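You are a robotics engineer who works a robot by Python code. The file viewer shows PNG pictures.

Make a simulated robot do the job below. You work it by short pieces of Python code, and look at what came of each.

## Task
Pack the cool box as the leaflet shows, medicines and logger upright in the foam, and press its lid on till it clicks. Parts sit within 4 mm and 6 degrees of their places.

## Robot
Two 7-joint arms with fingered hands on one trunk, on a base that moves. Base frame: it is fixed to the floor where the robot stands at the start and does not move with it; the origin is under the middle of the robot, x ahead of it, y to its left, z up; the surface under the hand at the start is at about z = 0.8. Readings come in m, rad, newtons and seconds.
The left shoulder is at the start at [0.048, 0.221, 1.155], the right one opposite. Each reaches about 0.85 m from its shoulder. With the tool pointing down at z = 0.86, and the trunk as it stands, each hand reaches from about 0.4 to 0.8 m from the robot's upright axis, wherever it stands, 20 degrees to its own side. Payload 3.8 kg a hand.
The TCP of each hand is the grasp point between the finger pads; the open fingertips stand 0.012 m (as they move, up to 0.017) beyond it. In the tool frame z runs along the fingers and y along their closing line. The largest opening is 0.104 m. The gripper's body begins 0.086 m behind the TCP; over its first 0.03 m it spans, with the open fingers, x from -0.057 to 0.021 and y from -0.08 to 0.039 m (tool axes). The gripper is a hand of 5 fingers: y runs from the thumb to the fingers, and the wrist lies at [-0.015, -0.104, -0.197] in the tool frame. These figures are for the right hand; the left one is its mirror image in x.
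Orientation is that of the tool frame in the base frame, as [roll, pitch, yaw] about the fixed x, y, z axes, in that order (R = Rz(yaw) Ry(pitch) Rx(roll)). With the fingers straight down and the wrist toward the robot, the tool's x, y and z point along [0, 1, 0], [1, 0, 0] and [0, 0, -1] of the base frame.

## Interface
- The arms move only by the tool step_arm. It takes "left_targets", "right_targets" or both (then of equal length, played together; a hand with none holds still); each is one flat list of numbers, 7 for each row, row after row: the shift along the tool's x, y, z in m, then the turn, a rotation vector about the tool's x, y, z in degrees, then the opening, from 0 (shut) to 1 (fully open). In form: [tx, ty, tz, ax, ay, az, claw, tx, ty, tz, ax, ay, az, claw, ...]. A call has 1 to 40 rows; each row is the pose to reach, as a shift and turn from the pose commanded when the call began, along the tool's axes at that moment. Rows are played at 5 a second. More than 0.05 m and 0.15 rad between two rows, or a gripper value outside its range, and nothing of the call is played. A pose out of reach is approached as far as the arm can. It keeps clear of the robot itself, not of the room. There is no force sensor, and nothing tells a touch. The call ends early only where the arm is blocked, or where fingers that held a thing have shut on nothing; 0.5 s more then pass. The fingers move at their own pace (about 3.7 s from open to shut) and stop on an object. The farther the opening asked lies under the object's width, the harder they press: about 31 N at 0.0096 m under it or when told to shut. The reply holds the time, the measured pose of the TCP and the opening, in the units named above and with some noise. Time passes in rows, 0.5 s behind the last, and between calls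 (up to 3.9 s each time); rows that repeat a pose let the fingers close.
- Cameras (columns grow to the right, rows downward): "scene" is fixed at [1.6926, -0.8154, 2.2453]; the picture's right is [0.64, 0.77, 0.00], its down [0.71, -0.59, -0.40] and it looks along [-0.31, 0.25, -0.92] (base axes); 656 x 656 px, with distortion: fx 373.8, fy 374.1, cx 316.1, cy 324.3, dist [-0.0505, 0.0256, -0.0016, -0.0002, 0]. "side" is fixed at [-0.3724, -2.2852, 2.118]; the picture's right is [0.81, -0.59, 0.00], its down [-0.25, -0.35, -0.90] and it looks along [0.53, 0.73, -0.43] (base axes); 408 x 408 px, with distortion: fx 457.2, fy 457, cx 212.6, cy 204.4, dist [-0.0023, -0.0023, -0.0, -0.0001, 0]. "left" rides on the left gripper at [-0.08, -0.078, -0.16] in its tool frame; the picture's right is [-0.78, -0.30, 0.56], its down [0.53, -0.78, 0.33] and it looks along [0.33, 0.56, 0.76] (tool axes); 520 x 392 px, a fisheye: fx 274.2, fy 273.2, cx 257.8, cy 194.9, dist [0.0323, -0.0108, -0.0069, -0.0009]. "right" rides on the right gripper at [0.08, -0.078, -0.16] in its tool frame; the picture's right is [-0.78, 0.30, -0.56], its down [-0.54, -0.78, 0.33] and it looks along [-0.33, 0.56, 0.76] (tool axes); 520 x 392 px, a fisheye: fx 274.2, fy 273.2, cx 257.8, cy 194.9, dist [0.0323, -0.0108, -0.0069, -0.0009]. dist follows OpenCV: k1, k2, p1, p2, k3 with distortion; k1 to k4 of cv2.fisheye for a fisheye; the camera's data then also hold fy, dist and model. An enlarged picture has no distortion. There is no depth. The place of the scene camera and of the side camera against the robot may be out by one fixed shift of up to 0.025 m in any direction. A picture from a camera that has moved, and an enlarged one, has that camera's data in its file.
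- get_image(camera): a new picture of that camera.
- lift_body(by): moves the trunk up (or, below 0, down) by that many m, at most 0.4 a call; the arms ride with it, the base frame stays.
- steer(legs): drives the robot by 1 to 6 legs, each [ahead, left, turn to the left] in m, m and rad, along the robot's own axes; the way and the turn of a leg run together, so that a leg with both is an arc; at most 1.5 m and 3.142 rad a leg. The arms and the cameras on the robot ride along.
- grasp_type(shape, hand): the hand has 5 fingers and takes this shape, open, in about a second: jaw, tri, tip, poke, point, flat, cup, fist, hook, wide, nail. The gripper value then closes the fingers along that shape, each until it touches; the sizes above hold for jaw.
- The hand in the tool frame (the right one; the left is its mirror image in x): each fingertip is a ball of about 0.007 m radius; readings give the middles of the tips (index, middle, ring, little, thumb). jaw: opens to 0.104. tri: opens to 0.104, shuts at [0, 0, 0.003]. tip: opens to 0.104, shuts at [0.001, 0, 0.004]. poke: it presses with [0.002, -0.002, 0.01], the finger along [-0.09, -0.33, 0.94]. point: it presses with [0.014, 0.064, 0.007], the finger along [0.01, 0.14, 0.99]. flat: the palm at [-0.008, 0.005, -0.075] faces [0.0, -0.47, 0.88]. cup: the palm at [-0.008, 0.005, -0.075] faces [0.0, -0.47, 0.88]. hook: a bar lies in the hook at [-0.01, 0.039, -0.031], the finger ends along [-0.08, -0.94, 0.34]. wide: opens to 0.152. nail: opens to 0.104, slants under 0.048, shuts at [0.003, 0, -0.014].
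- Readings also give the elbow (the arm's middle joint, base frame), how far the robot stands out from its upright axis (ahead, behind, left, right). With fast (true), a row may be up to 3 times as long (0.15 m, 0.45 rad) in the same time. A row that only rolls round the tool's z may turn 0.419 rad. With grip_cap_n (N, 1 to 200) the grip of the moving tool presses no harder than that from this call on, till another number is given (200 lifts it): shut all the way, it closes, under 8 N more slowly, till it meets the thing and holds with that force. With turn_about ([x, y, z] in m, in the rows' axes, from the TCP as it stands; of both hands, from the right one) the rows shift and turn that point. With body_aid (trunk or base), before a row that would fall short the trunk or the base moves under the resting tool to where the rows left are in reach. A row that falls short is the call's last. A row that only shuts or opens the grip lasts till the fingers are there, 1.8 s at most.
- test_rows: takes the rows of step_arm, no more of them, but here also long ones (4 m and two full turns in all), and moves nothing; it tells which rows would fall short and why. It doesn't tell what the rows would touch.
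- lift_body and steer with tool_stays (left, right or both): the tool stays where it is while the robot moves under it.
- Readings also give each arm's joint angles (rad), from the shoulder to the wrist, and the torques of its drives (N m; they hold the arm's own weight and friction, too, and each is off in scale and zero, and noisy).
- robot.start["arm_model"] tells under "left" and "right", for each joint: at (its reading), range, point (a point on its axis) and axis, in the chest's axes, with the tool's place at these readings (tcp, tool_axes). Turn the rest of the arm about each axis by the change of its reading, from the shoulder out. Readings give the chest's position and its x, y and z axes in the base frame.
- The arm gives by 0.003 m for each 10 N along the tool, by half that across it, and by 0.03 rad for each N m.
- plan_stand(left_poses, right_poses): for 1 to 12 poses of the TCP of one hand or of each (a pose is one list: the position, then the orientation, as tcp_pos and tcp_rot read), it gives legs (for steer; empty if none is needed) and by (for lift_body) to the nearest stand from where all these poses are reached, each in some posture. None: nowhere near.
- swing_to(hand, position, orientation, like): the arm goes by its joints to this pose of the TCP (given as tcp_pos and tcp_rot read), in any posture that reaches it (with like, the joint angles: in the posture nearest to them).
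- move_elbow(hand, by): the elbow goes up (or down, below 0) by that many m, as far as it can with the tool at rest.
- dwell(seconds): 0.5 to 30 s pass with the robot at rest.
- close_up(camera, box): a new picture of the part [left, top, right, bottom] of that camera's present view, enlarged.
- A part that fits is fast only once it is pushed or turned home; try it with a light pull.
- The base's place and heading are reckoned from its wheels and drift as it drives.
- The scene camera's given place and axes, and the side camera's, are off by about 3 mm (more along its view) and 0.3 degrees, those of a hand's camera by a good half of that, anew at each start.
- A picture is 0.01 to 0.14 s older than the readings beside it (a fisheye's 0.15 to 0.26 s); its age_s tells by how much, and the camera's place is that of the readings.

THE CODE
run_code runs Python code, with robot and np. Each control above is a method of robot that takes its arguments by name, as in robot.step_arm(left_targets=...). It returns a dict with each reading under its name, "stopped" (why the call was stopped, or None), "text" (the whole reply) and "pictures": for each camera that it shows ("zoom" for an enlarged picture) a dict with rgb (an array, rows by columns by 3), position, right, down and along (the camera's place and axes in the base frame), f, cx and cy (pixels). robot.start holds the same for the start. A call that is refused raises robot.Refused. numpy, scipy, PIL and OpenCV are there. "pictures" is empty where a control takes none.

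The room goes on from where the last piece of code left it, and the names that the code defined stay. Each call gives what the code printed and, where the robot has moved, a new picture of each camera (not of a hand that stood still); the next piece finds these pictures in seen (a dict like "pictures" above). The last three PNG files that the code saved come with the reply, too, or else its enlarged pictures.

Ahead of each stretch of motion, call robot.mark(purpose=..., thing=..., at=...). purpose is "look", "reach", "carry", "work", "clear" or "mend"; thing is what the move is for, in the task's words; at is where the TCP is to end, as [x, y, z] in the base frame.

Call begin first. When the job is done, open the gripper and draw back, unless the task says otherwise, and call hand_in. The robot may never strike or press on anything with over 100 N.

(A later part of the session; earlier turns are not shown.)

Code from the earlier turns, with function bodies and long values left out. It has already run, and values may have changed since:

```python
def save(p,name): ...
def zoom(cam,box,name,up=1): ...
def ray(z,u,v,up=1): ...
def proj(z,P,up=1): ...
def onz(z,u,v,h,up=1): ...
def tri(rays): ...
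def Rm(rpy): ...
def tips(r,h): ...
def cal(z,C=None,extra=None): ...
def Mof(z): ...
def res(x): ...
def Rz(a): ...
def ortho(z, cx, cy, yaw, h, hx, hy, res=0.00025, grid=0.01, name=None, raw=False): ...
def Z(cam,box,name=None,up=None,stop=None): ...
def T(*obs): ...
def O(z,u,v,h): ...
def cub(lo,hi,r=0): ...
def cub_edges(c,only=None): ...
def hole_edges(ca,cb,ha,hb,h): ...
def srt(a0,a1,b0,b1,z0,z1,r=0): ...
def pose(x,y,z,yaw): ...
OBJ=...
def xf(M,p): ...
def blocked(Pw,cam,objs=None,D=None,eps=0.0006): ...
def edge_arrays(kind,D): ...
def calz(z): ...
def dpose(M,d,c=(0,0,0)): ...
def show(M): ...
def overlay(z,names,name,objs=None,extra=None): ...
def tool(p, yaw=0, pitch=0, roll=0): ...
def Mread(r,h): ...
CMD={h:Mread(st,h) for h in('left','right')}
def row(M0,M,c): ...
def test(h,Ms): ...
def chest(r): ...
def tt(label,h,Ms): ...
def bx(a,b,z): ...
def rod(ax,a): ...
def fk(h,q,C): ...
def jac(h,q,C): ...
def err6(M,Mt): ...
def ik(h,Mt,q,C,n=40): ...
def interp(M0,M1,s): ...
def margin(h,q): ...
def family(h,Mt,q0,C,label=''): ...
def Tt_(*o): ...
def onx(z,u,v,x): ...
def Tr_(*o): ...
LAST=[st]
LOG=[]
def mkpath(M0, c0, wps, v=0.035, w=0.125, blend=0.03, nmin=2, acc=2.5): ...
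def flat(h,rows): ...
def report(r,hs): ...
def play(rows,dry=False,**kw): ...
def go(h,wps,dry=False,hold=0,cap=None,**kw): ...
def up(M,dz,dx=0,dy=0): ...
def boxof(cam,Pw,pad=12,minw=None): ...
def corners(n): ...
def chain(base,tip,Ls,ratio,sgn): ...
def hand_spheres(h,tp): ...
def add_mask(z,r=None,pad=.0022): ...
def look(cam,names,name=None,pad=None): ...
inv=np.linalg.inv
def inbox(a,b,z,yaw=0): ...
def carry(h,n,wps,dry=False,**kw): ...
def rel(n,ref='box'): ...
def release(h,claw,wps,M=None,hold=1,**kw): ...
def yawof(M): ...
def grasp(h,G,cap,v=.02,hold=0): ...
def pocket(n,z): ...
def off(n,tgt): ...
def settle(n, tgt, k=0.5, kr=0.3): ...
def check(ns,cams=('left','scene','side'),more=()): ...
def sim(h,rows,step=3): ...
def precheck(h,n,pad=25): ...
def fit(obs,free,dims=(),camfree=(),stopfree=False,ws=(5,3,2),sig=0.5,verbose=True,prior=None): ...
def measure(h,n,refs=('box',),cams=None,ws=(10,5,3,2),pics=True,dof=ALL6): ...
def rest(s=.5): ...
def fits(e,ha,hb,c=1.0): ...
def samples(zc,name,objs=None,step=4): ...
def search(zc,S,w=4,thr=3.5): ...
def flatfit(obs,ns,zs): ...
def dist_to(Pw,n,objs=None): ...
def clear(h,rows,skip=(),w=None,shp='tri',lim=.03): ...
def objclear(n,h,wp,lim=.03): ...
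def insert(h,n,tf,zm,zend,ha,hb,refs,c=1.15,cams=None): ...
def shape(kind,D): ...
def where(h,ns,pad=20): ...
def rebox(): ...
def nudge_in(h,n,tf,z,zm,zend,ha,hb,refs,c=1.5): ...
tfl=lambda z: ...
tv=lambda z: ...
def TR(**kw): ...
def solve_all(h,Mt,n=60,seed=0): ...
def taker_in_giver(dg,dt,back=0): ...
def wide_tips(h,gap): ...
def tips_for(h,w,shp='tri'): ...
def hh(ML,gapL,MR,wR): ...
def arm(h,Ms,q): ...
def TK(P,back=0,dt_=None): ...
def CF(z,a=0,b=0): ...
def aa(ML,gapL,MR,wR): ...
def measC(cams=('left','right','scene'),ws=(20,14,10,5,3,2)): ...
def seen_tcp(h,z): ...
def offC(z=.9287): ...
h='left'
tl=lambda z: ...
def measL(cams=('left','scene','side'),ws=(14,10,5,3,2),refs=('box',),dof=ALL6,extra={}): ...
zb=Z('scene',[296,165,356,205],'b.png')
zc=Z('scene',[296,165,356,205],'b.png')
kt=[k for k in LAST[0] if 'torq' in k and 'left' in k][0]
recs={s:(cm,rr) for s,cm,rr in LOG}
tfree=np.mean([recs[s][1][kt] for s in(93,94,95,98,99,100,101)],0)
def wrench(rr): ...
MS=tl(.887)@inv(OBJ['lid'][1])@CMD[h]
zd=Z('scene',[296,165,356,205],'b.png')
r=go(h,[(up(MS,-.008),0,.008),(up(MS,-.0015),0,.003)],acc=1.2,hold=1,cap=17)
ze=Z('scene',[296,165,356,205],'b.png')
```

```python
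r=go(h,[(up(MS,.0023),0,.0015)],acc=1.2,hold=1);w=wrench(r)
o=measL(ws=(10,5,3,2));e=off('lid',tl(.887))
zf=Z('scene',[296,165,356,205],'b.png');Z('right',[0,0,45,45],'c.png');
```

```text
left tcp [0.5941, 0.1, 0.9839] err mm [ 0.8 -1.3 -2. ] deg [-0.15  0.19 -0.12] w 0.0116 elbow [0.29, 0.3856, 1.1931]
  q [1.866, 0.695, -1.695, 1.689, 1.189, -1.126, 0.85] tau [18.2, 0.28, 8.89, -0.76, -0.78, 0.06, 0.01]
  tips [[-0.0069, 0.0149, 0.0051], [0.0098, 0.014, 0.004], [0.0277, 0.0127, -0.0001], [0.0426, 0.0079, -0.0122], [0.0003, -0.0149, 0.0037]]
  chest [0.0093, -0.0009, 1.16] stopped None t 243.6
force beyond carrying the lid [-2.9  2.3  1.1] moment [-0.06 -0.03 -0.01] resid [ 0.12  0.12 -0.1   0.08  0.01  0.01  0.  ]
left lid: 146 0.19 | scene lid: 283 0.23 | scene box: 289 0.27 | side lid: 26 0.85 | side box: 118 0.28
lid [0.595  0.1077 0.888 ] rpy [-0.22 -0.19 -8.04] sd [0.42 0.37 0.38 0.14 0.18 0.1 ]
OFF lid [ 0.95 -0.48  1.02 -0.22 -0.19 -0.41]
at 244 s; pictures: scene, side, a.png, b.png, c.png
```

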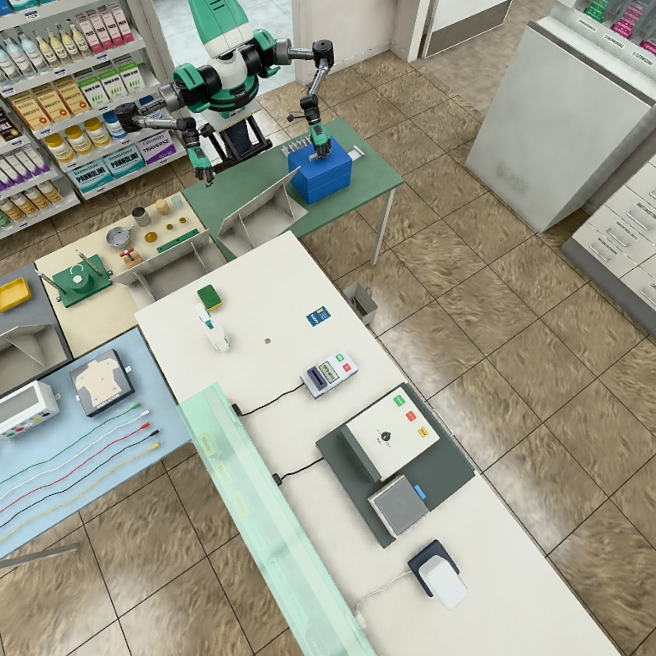

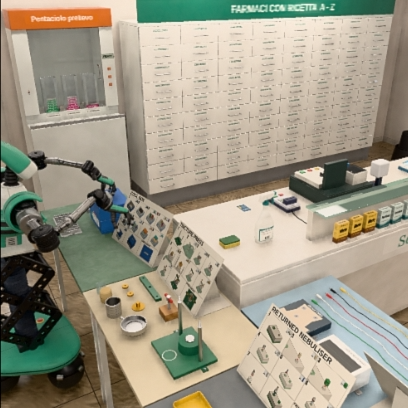

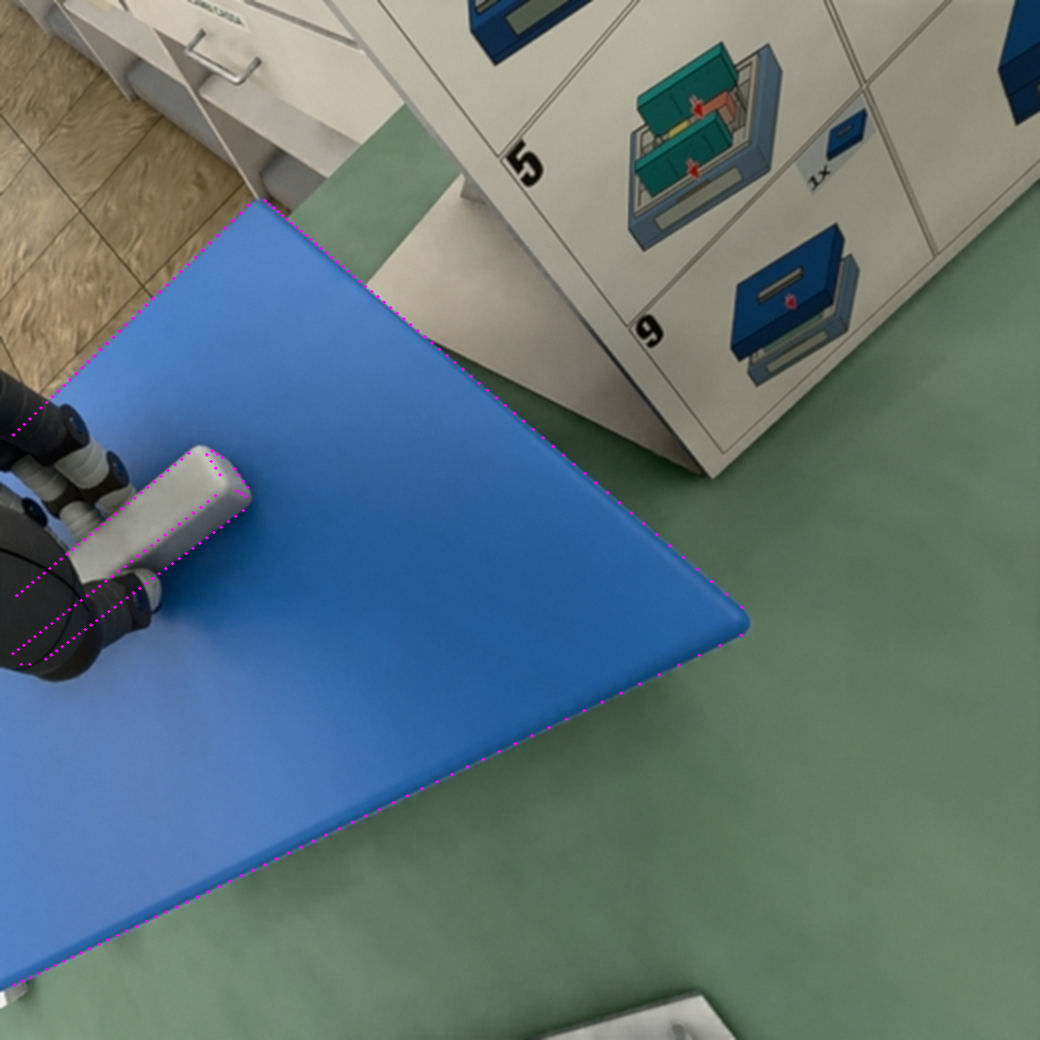

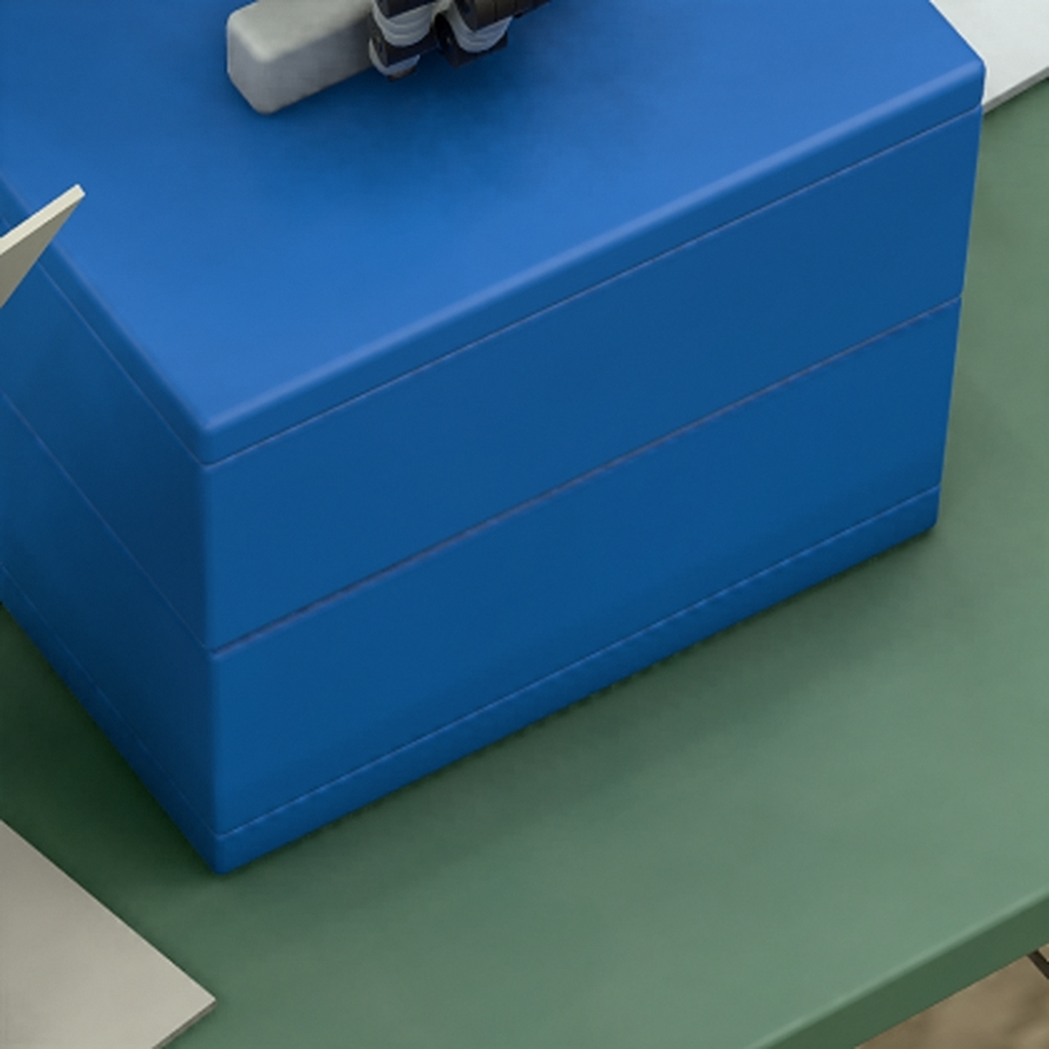

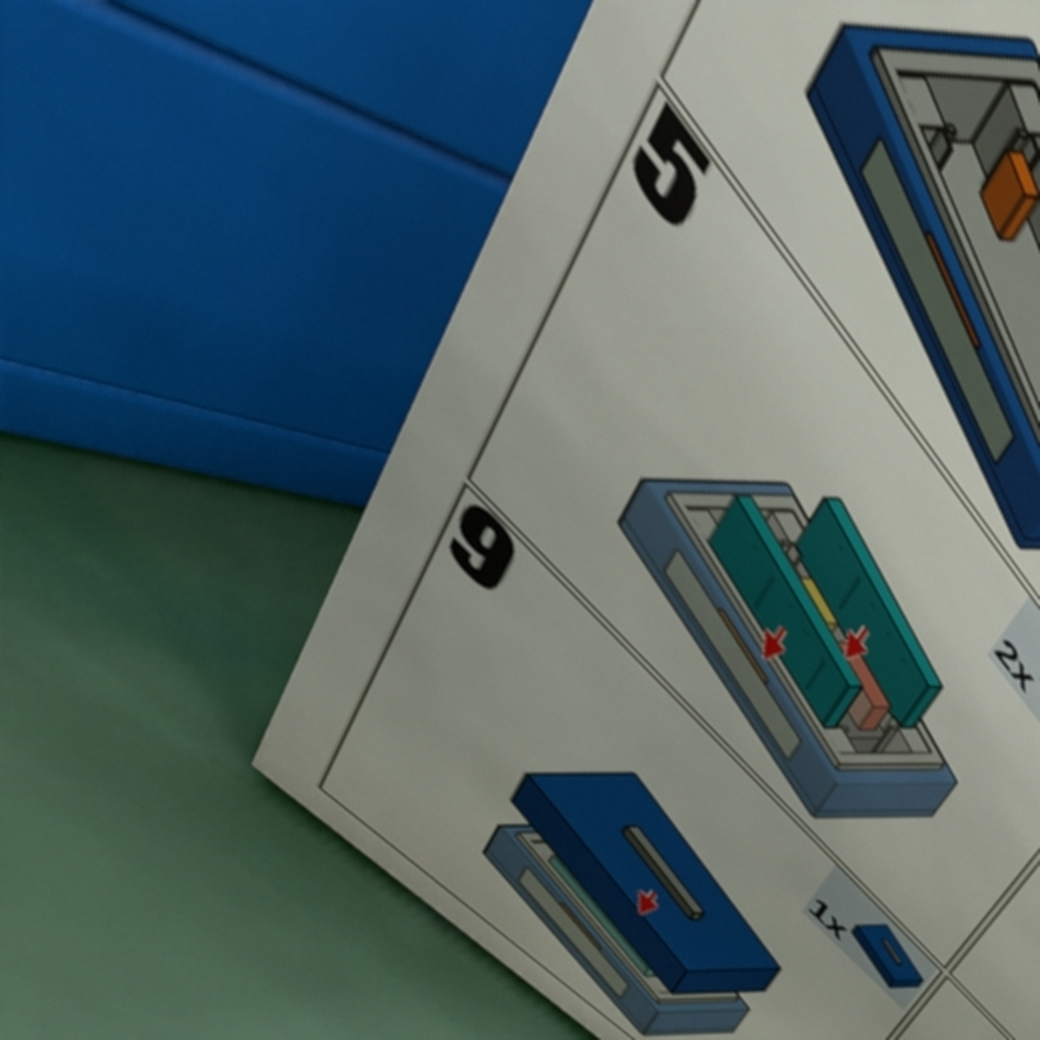

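```python
import cv2
def shift(za,zb,box):
    s=za['rgb'].shape[0]/1049;x0,y0,x1,y1=[int(v*s) for v in box]
    a=za['rgb'][y0:y1,x0:x1].astype(np.float32).mean(2);b=zb['rgb'][y0:y1,x0:x1].astype(np.float32).mean(2)
    W=np.eye(2,3,dtype=np.float32);cv2.findTransformECC(a,b,W,cv2.MOTION_TRANSLATION,(3,100,1e-5),None,3);return (W[:,2]/s).round(2)
def lidshift(za,zb): print('handle',shift(za,zb,(200,0,340,140)),'corner',shift(za,zb,(900,10,1030,130)),'box foot',shift(za,zb,(150,800,300,920)),'(2.7 px a mm)')
lidshift(zb,zc);lidshift(zd,ze);lidshift(zd,zf)
for dz in(.0036,.005):
    r=go(h,[(up(MS,dz),0,.0015)],acc=1.0,hold=0);w=wrench(r)
    zg=Z('scene',[296,165,356,205],'b.png');lidshift(zd,zg)
    if shift(zd,zg,(200,0,340,140))[1]<-1.5: break
Z('right',[0,0,45,45],'c.png');
```

```text
handle [ -4.45 -11.21] corner [ 0.34 -2.81] box foot [ 0.17 -0.08] (2.7 px a mm)
handle [-0.08 -0.25] corner [ 0.02 -0.03] box foot [0.05 0.02] (2.7 px a mm)
handle [-0.07 -0.29] corner [ 0.04 -0.04] box foot [ 0.11 -0.04] (2.7 px a mm)
left tcp [0.5937, 0.0995, 0.9846] err mm [ 0.4 -1.8 -2.6] deg [-0.18  0.31 -0.23] w 0.0113 elbow [0.29, 0.3856, 1.1931]
  q [1.866, 0.695, -1.693, 1.689, 1.19, -1.127, 0.85] tau [19.32, 0.46, 9.52, -0.86, -0.94, 0.01, 0.0]
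  tips [[-0.0069, 0.0149, 0.0051], [0.0098, 0.014, 0.004], [0.0277, 0.0127, -0.0001], [0.0426, 0.0079, -0.0122], [0.0003, -0.0149, 0.0037]]
  chest [0.0095, -0.001, 1.16] stopped None t 244.1
force beyond carrying the lid [-3.4  2.8  3.1] moment [-0.01 -0.06  0.02] resid [ 0.22  0.04 -0.17  0.1  -0.    0.01  0.  ]
handle [-0.08 -0.29] corner [ 0.02 -0.01] box foot [ 0.08 -0.07] (2.7 px a mm)
left tcp [0.5946, 0.1011, 0.9893] err mm [ 1.3 -0.2  0.7] deg [-0.19  0.02 -0.08] w 0.0113 elbow [0.2865, 0.3855, 1.1925]
  q [1.871, 0.695, -1.689, 1.688, 1.194, -1.133, 0.846] tau [18.14, -1.07, 9.04, -0.81, -0.81, 0.49, 0.09]
  tips [[-0.0069, 0.0149, 0.0051], [0.0098, 0.014, 0.004], [0.0277, 0.0121, 0.0004], [0.0426, 0.0079, -0.0122], [0.0003, -0.0149, 0.0037]]
  chest [0.008, 0.0007, 1.1621] stopped None t 245.1
force beyond carrying the lid [-0.8 -0.2  0.3] moment [0.08 0.03 0.06] resid [ 0.21 -0.2  -0.14 -0.07  0.01 -0.    0.  ]
handle [  1.92 -18.27] corner [ 6.03 -6.94] box foot [ 0.2  -0.11] (2.7 px a mm)
at 245 s; pictures: scene, left, side, b.png, c.png
```

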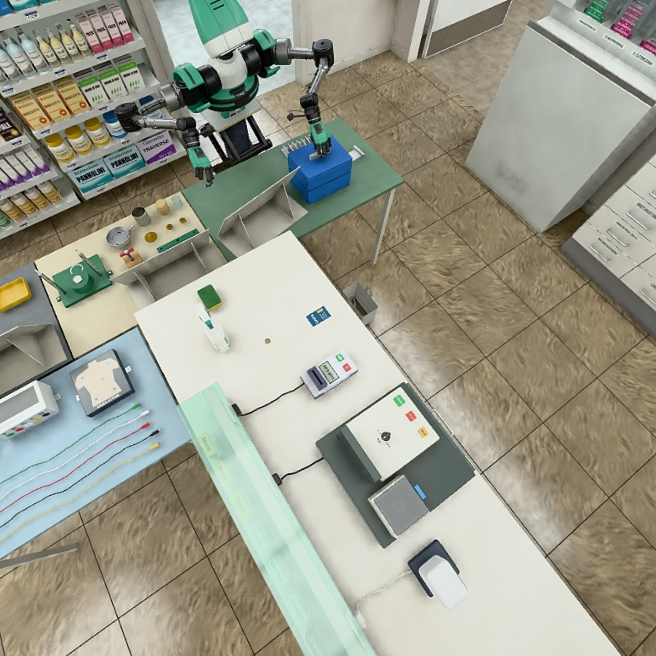

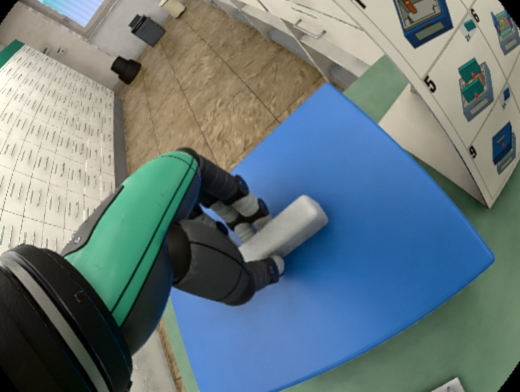

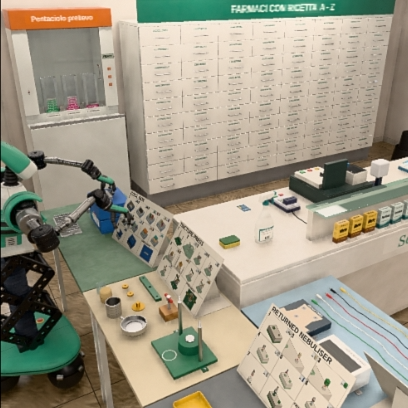

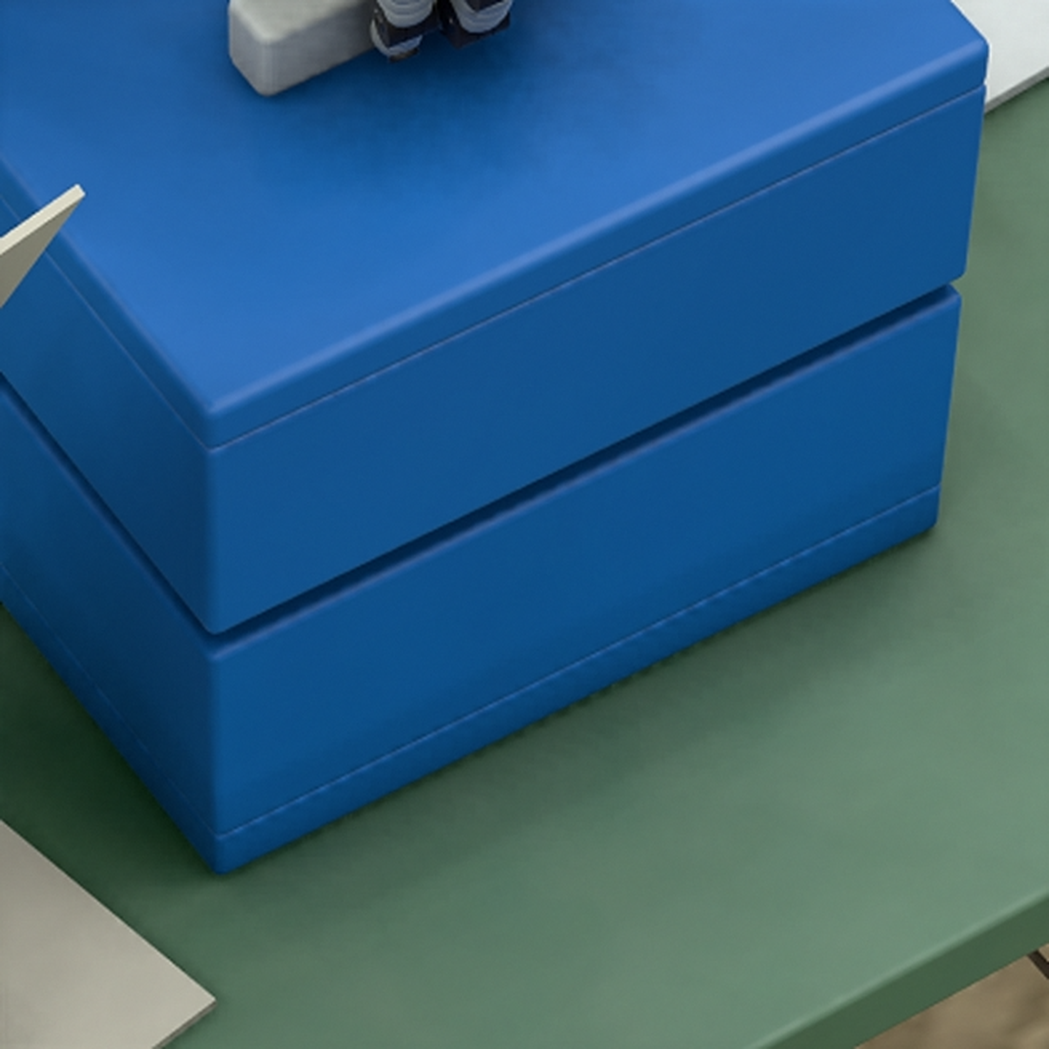

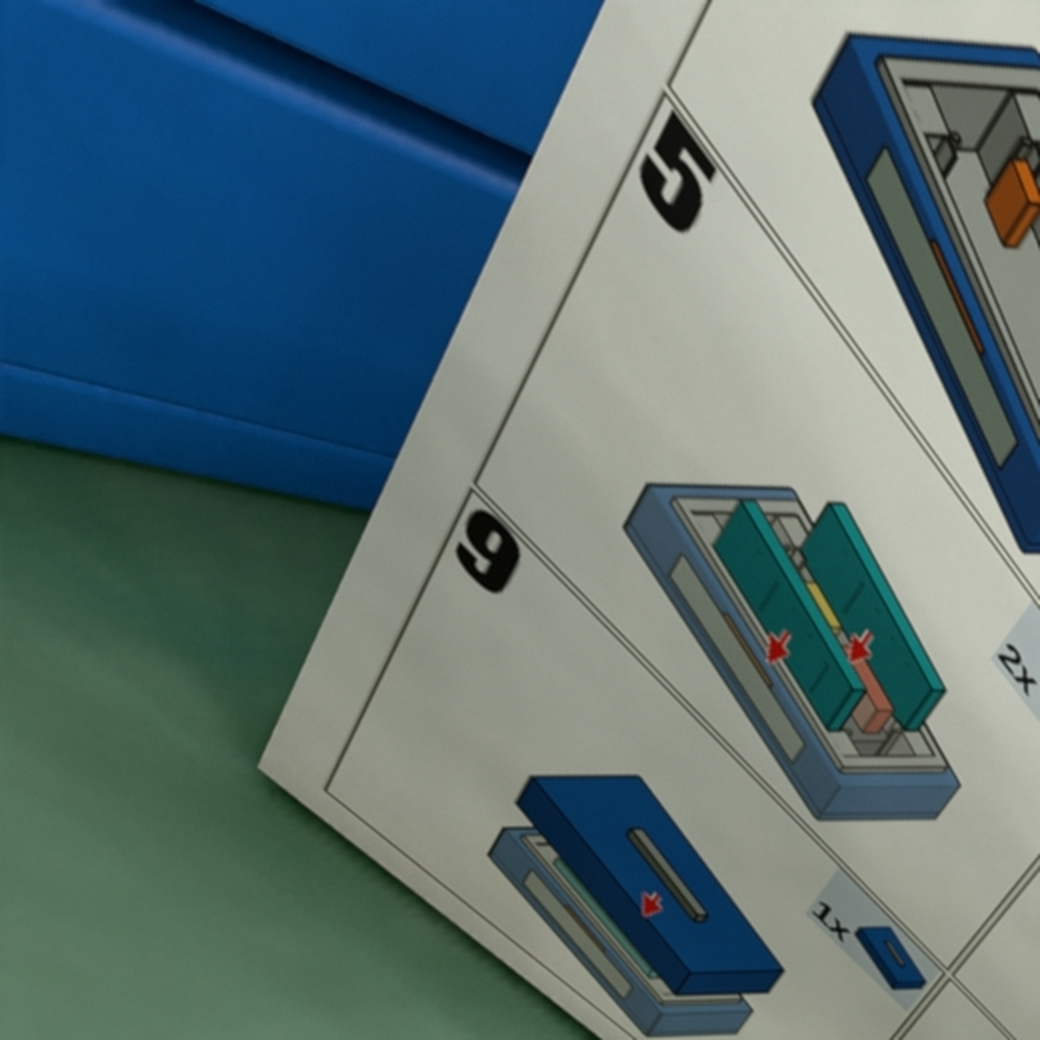

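```python
OBJ['lid'][1]=tl(.8935)
o=measL(ws=(10,5,3,2));e=off('lid',tl(.8935))
robot.mark(purpose='mend',thing='lid',at=[float(x) for x in up(MS,.003)[:3,3]])
settle('lid',tl(.8935),.4,.4)
r=carry(h,'lid',[(tl(.909),.005)],acc=1.5,hold=0)
o=measL(ws=(14,10,5,3,2));e=off('lid',tl(.909))
settle('lid',tl(.909),.7,.75)
r=carry(h,'lid',[(tl(.9018),.004)],acc=1.3,hold=0)
o=measL(ws=(10,5,3,2));e=off('lid',tl(.9018))
assert np.abs(e[:2]).max()<2.2 and np.abs(e[3:]).max()<2
settle('lid',tl(.9018),.7,.6)
r=carry(h,'lid',[(tl(.8995),.002),(tl(.8905),.004)],acc=1.2,hold=0)
o=measL(ws=(10,5,3,2));e=off('lid',tl(.8905));w=wrench(r)
```

```text
left lid: 145 0.18 | scene lid: 310 0.17 | scene box: 236 0.28 | side lid: 59 0.20 | side box: 139 0.16
lid [0.5928 0.1098 0.8923] rpy [-0.14  0.02 -7.64] sd [0.25 0.23 0.22 0.09 0.12 0.09]
OFF lid [-1.46  1.32 -1.25 -0.14  0.02 -0.01]
left tcp [0.594, 0.1012, 1.0059] err mm [0.2 0.6 0.5] deg [-0.24  0.04  0.03] w 0.0103 elbow [0.2868, 0.3838, 1.1986]
  q [1.89, 0.688, -1.667, 1.676, 1.22, -1.159, 0.827] tau [17.68, -0.08, 9.13, -0.79, -0.88, 0.73, 0.05]
  tips [[-0.0069, 0.0149, 0.0051], [0.0117, 0.0142, 0.0045], [0.0267, 0.0116, 0.0009], [0.0426, 0.0079, -0.0122], [0.0003, -0.0149, 0.0037]]
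  chest [0.0081, 0.0007, 1.162] stopped None t 246.7
left lid: 144 0.22 | scene lid: 339 0.36 | scene box: 342 0.50 | side lid: 51 0.59 | side box: 174 0.36
lid [0.5925 0.1084 0.9084] rpy [-0.26  1.06 -6.43] sd [0.39 0.3  0.37 0.14 0.15 0.11]
OFF lid [-1.64 -0.13 -0.6  -0.26  1.06  1.2 ]
left tcp [0.5934, 0.1006, 0.9983] err mm [-0.   0.2 -0.5] deg [-0.17  0.09 -0.26] w 0.0092 elbow [0.2884, 0.3877, 1.1943]
  q [1.876, 0.698, -1.674, 1.693, 1.196, -1.138, 0.826] tau [17.95, -0.28, 9.64, -0.92, -0.79, 0.67, 0.02]
  tips [[-0.0069, 0.0149, 0.0051], [0.0117, 0.0142, 0.0045], [0.0267, 0.0116, 0.0009], [0.0426, 0.0079, -0.0122], [-0.0004, -0.0147, 0.0035]]
  chest [0.0082, 0.0006, 1.162] stopped None t 247.7
left lid: 146 0.19 | scene lid: 332 0.17 | scene box: 256 0.38 | side lid: 55 0.54 | side box: 135 0.36
lid [0.5956 0.1087 0.9014] rpy [ 0.3  -0.87 -7.93] sd [0.37 0.3  0.37 0.13 0.14 0.1 ]
OFF lid [ 1.39  0.59 -0.38  0.3  -0.87 -0.3 ]
left tcp [0.5936, 0.1005, 0.9883] err mm [0.2 0.2 0.4] deg [0.36 0.05 0.  ] w 0.0092 elbow [0.2881, 0.3848, 1.1925]
  q [1.89, 0.691, -1.71, 1.693, 1.196, -1.122, 0.846] tau [17.96, 0.0, 9.16, -0.82, -0.97, 0.66, 0.1]
  tips [[-0.0069, 0.0149, 0.0051], [0.0117, 0.0142, 0.0045], [0.0267, 0.0116, 0.0009], [0.0426, 0.0079, -0.0122], [-0.0004, -0.0147, 0.0035]]
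  chest [0.0101, 0.0005, 1.1585] stopped None t 248.9
left lid: 145 0.18 | scene lid: 300 0.15 | scene box: 276 0.35 | side lid: 55 0.25 | side box: 122 0.14
lid [0.5937 0.1099 0.8907] rpy [ 0.34 -0.36 -7.62] sd [0.25 0.23 0.27 0.12 0.13 0.09]
OFF lid [-0.56  1.53  0.24  0.34 -0.36  0.01]
force beyond carrying the lid [-0.3  0.7 -0.1] moment [-0.17 -0.11 -0.05] resid [-0.01  0.41 -0.03  0.24 -0.01  0.03  0.  ]
at 249 s; pictures: scene, side, a.png, b.png, c.png
```

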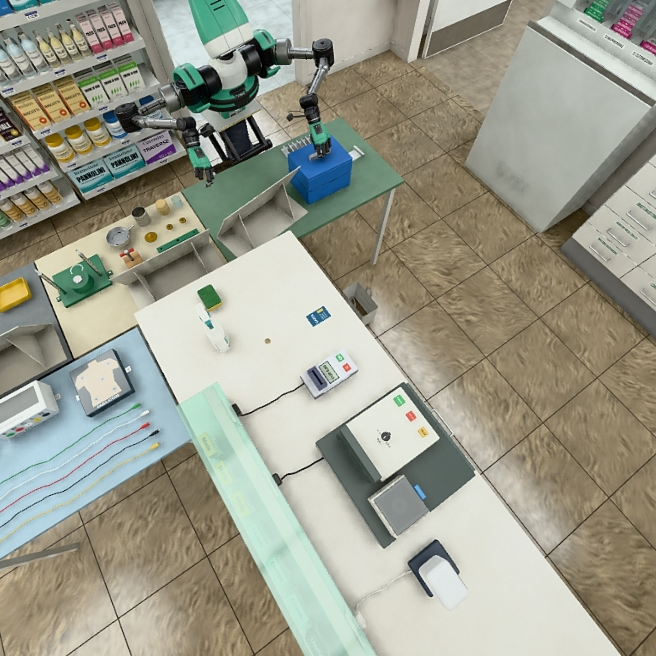

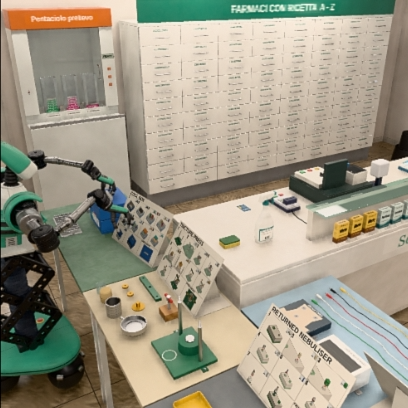

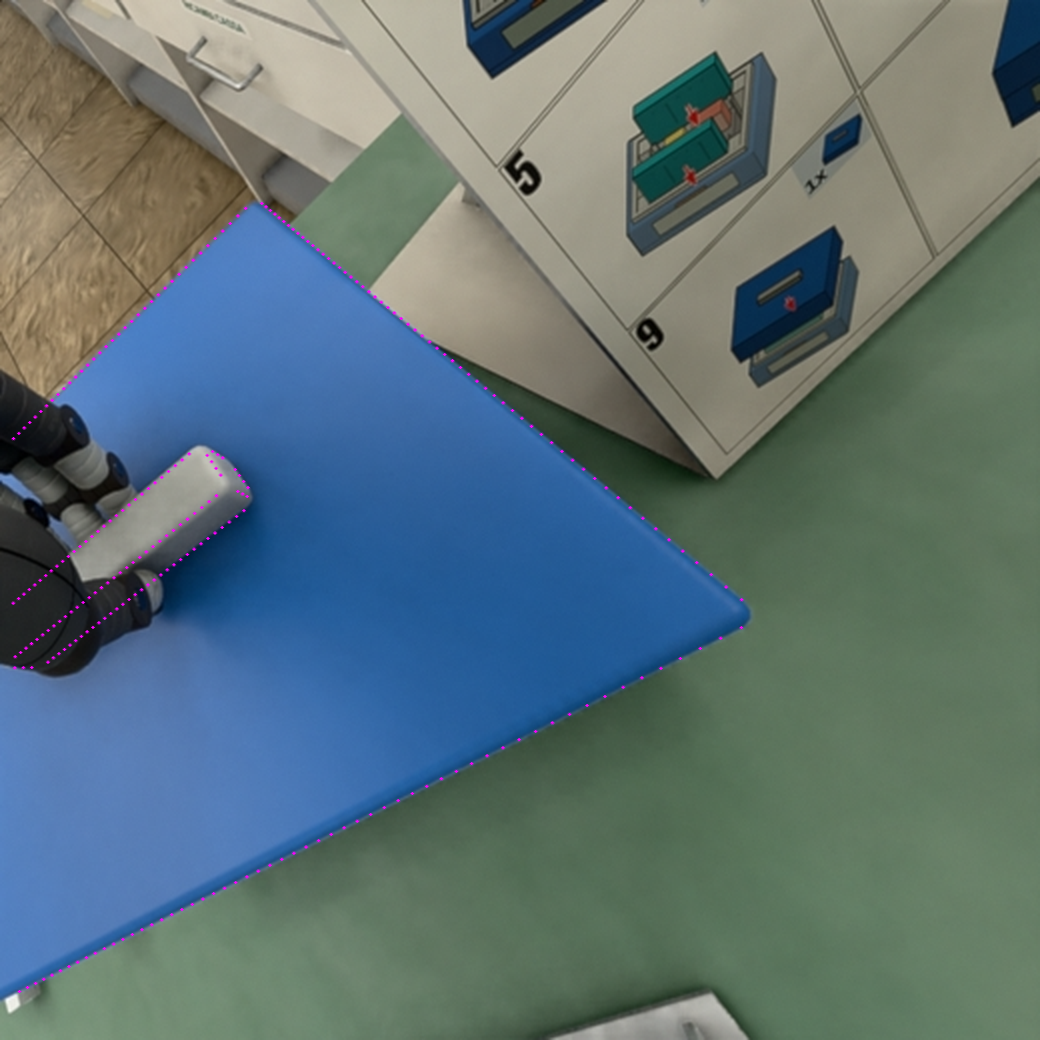

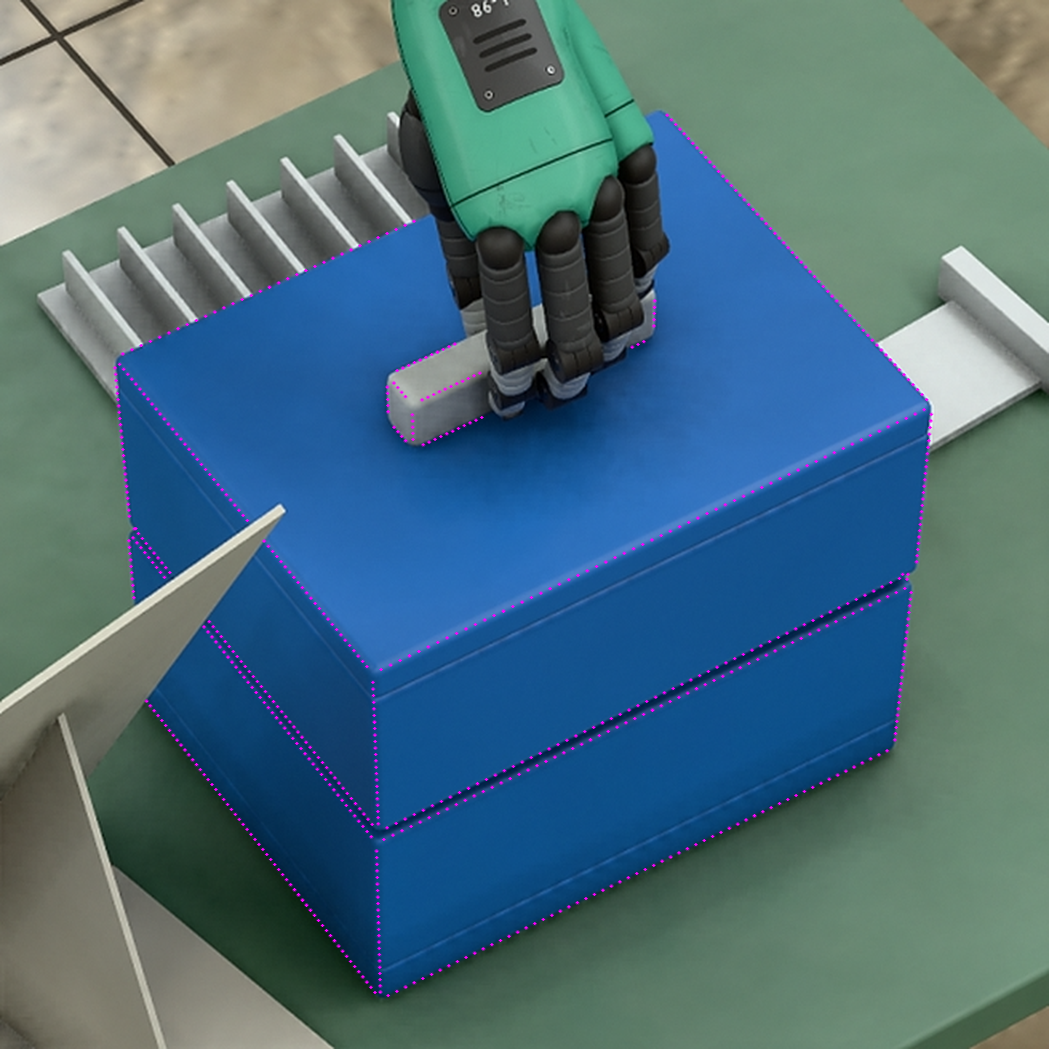

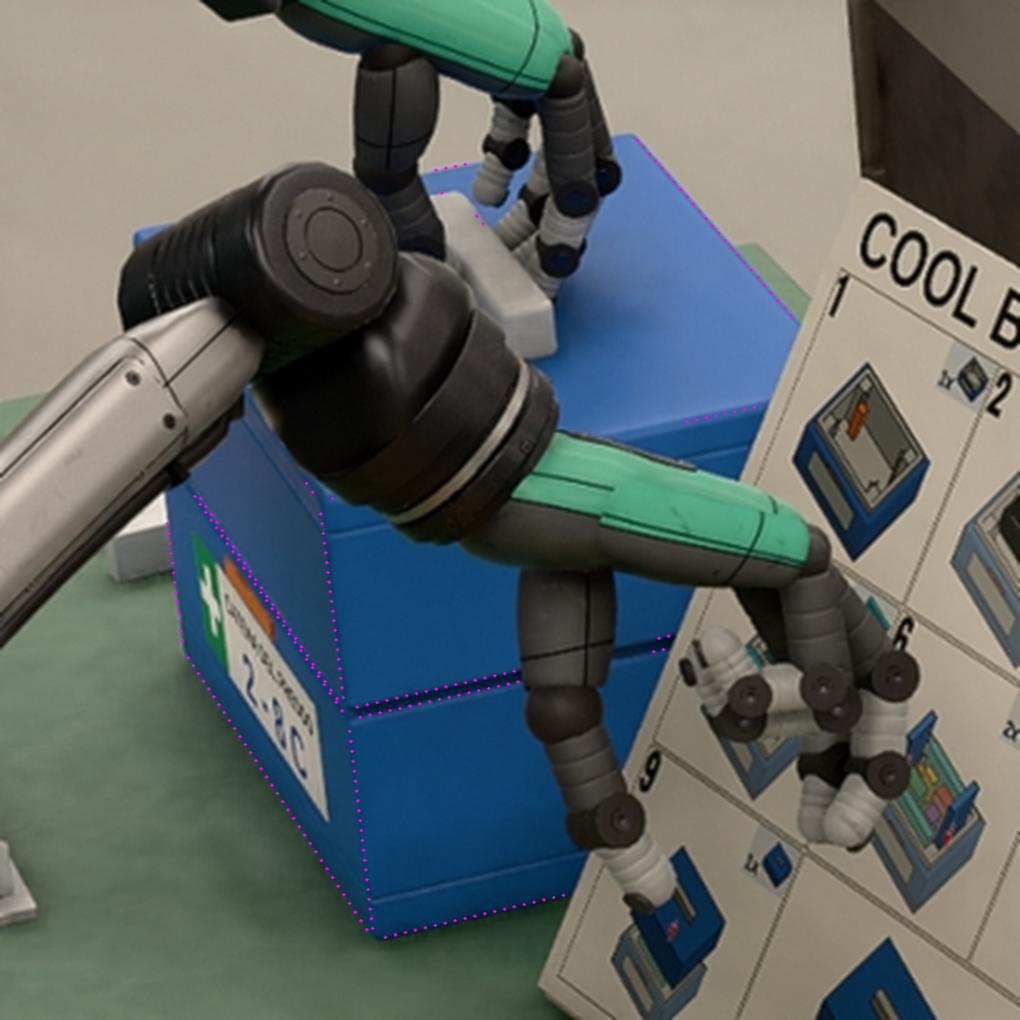

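```python
settle('lid',tl(.8905),.4,.5);OBJ['lid'][1][2,3]=.8905
MS=tl(.887)@inv(OBJ['lid'][1])@CMD[h];print(MS[:3,3])
robot.mark(purpose='work',thing='lid',at=[float(x) for x in MS[:3,3]])
r=go(h,[(up(MS,-.020),0,.005)],acc=1.2,cap=30);w=wrench(r)
assert w[2]>-40
r=go(h,[(up(MS,-.031),0,.004)],acc=1.2,hold=1);wrench(r)
o=measL(ws=(10,5,3,2));e=off('lid',tl(.887))
zp=Z('scene',[296,165,356,205],'b.png');lidshift(zd,zp)
r=go(h,[(up(MS,-.009),0,.008),(up(MS,-.003),0,.003)],acc=1.2,hold=0,cap=17);w=wrench(r)
zq=Z('scene',[296,165,356,205],'b.png');lidshift(zp,zq);Z('right',[0,0,45,45],'c.png');
```

```text
[0.5938 0.0999 0.9844]
left tcp [0.594, 0.1, 0.984] err mm [ 0.2  0.1 19.6] deg [-0.34 -1.19  0.22] w 0.0079 elbow [0.2888, 0.3857, 1.1902]
  q [1.866, 0.695, -1.707, 1.691, 1.168, -1.101, 0.86] tau [0.72, -3.09, -1.77, 1.28, 1.4, -0.13, 0.07]
  tips [[-0.0071, 0.0141, 0.0045], [0.0118, 0.0133, 0.0038], [0.0266, 0.0115, 0.0001], [0.0426, 0.0078, -0.013], [0.0001, -0.0143, 0.0031]]
  chest [0.0059, 0.0012, 1.1589] stopped None t 250.3
force beyond carrying the lid [  2.5  -4.8 -29.7] moment [-0.22  0.11 -0.15] resid [-1.26  0.5   0.89 -0.11 -0.02 -0.02 -0.01]
left tcp [0.5942, 0.0999, 0.9836] err mm [ 0.4  0.  30.2] deg [-0.45 -1.63  0.31] w 0.0086 elbow [0.2895, 0.3869, 1.1912]
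  q [1.857, 0.696, -1.703, 1.689, 1.155, -1.094, 0.864] tau [-8.64, -5.44, -8.52, 2.46, 2.92, -0.95, -0.08]
  tips [[-0.0067, 0.0142, 0.0041], [0.0118, 0.0133, 0.0038], [0.0266, 0.0115, 0.0001], [0.0426, 0.0078, -0.013], [0.0001, -0.0143, 0.0031]]
  chest [0.003, 0.0007, 1.1608] stopped None t 251.4
force beyond carrying the lid [  2.9  -7.8 -45.9] moment [-0.01  0.33 -0.19] resid [-1.47 -0.    1.1  -0.55  0.02 -0.06 -0.02]
left lid: 144 0.27 | scene lid: 281 0.20 | scene box: 286 0.23 | side lid: 32 0.60 | side box: 122 0.23
lid [0.5943 0.1082 0.8875] rpy [-0.15 -0.07 -7.35] sd [0.3  0.28 0.29 0.14 0.17 0.11]
OFF lid [ 0.18 -0.03  0.5  -0.15 -0.07  0.28]
handle [0.76 1.03] corner [ 0.94 -2.  ] box foot [-0.14  0.12] (2.7 px a mm)
left tcp [0.5945, 0.0999, 0.9828] err mm [0.7 0.  1.4] deg [-0.19 -0.09  0.23] w 0.0088 elbow [0.2874, 0.3854, 1.1898]
  q [1.864, 0.695, -1.689, 1.689, 1.183, -1.121, 0.845] tau [16.04, -2.24, 7.86, 0.35, -0.15, 0.37, 0.1]
  tips [[-0.006, 0.0137, 0.0046], [0.0113, 0.0137, 0.0031], [0.0266, 0.0115, 0.0001], [0.0426, 0.0078, -0.013], [0.0003, -0.016, 0.0035]]
  chest [0.0078, 0.001, 1.1592] stopped None t 252.8
force beyond carrying the lid [-2.8 -1.8 -2.8] moment [0.13 0.04 0.07] resid [ 0.1  -0.29 -0.05 -0.1  -0.   -0.02  0.  ]
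handle [ 0.06 -0.07] corner [0.   0.01] box foot [ 0.03 -0.02] (2.7 px a mm)
at 253 s; pictures: scene, left, side, a.png, b.png, c.png
```

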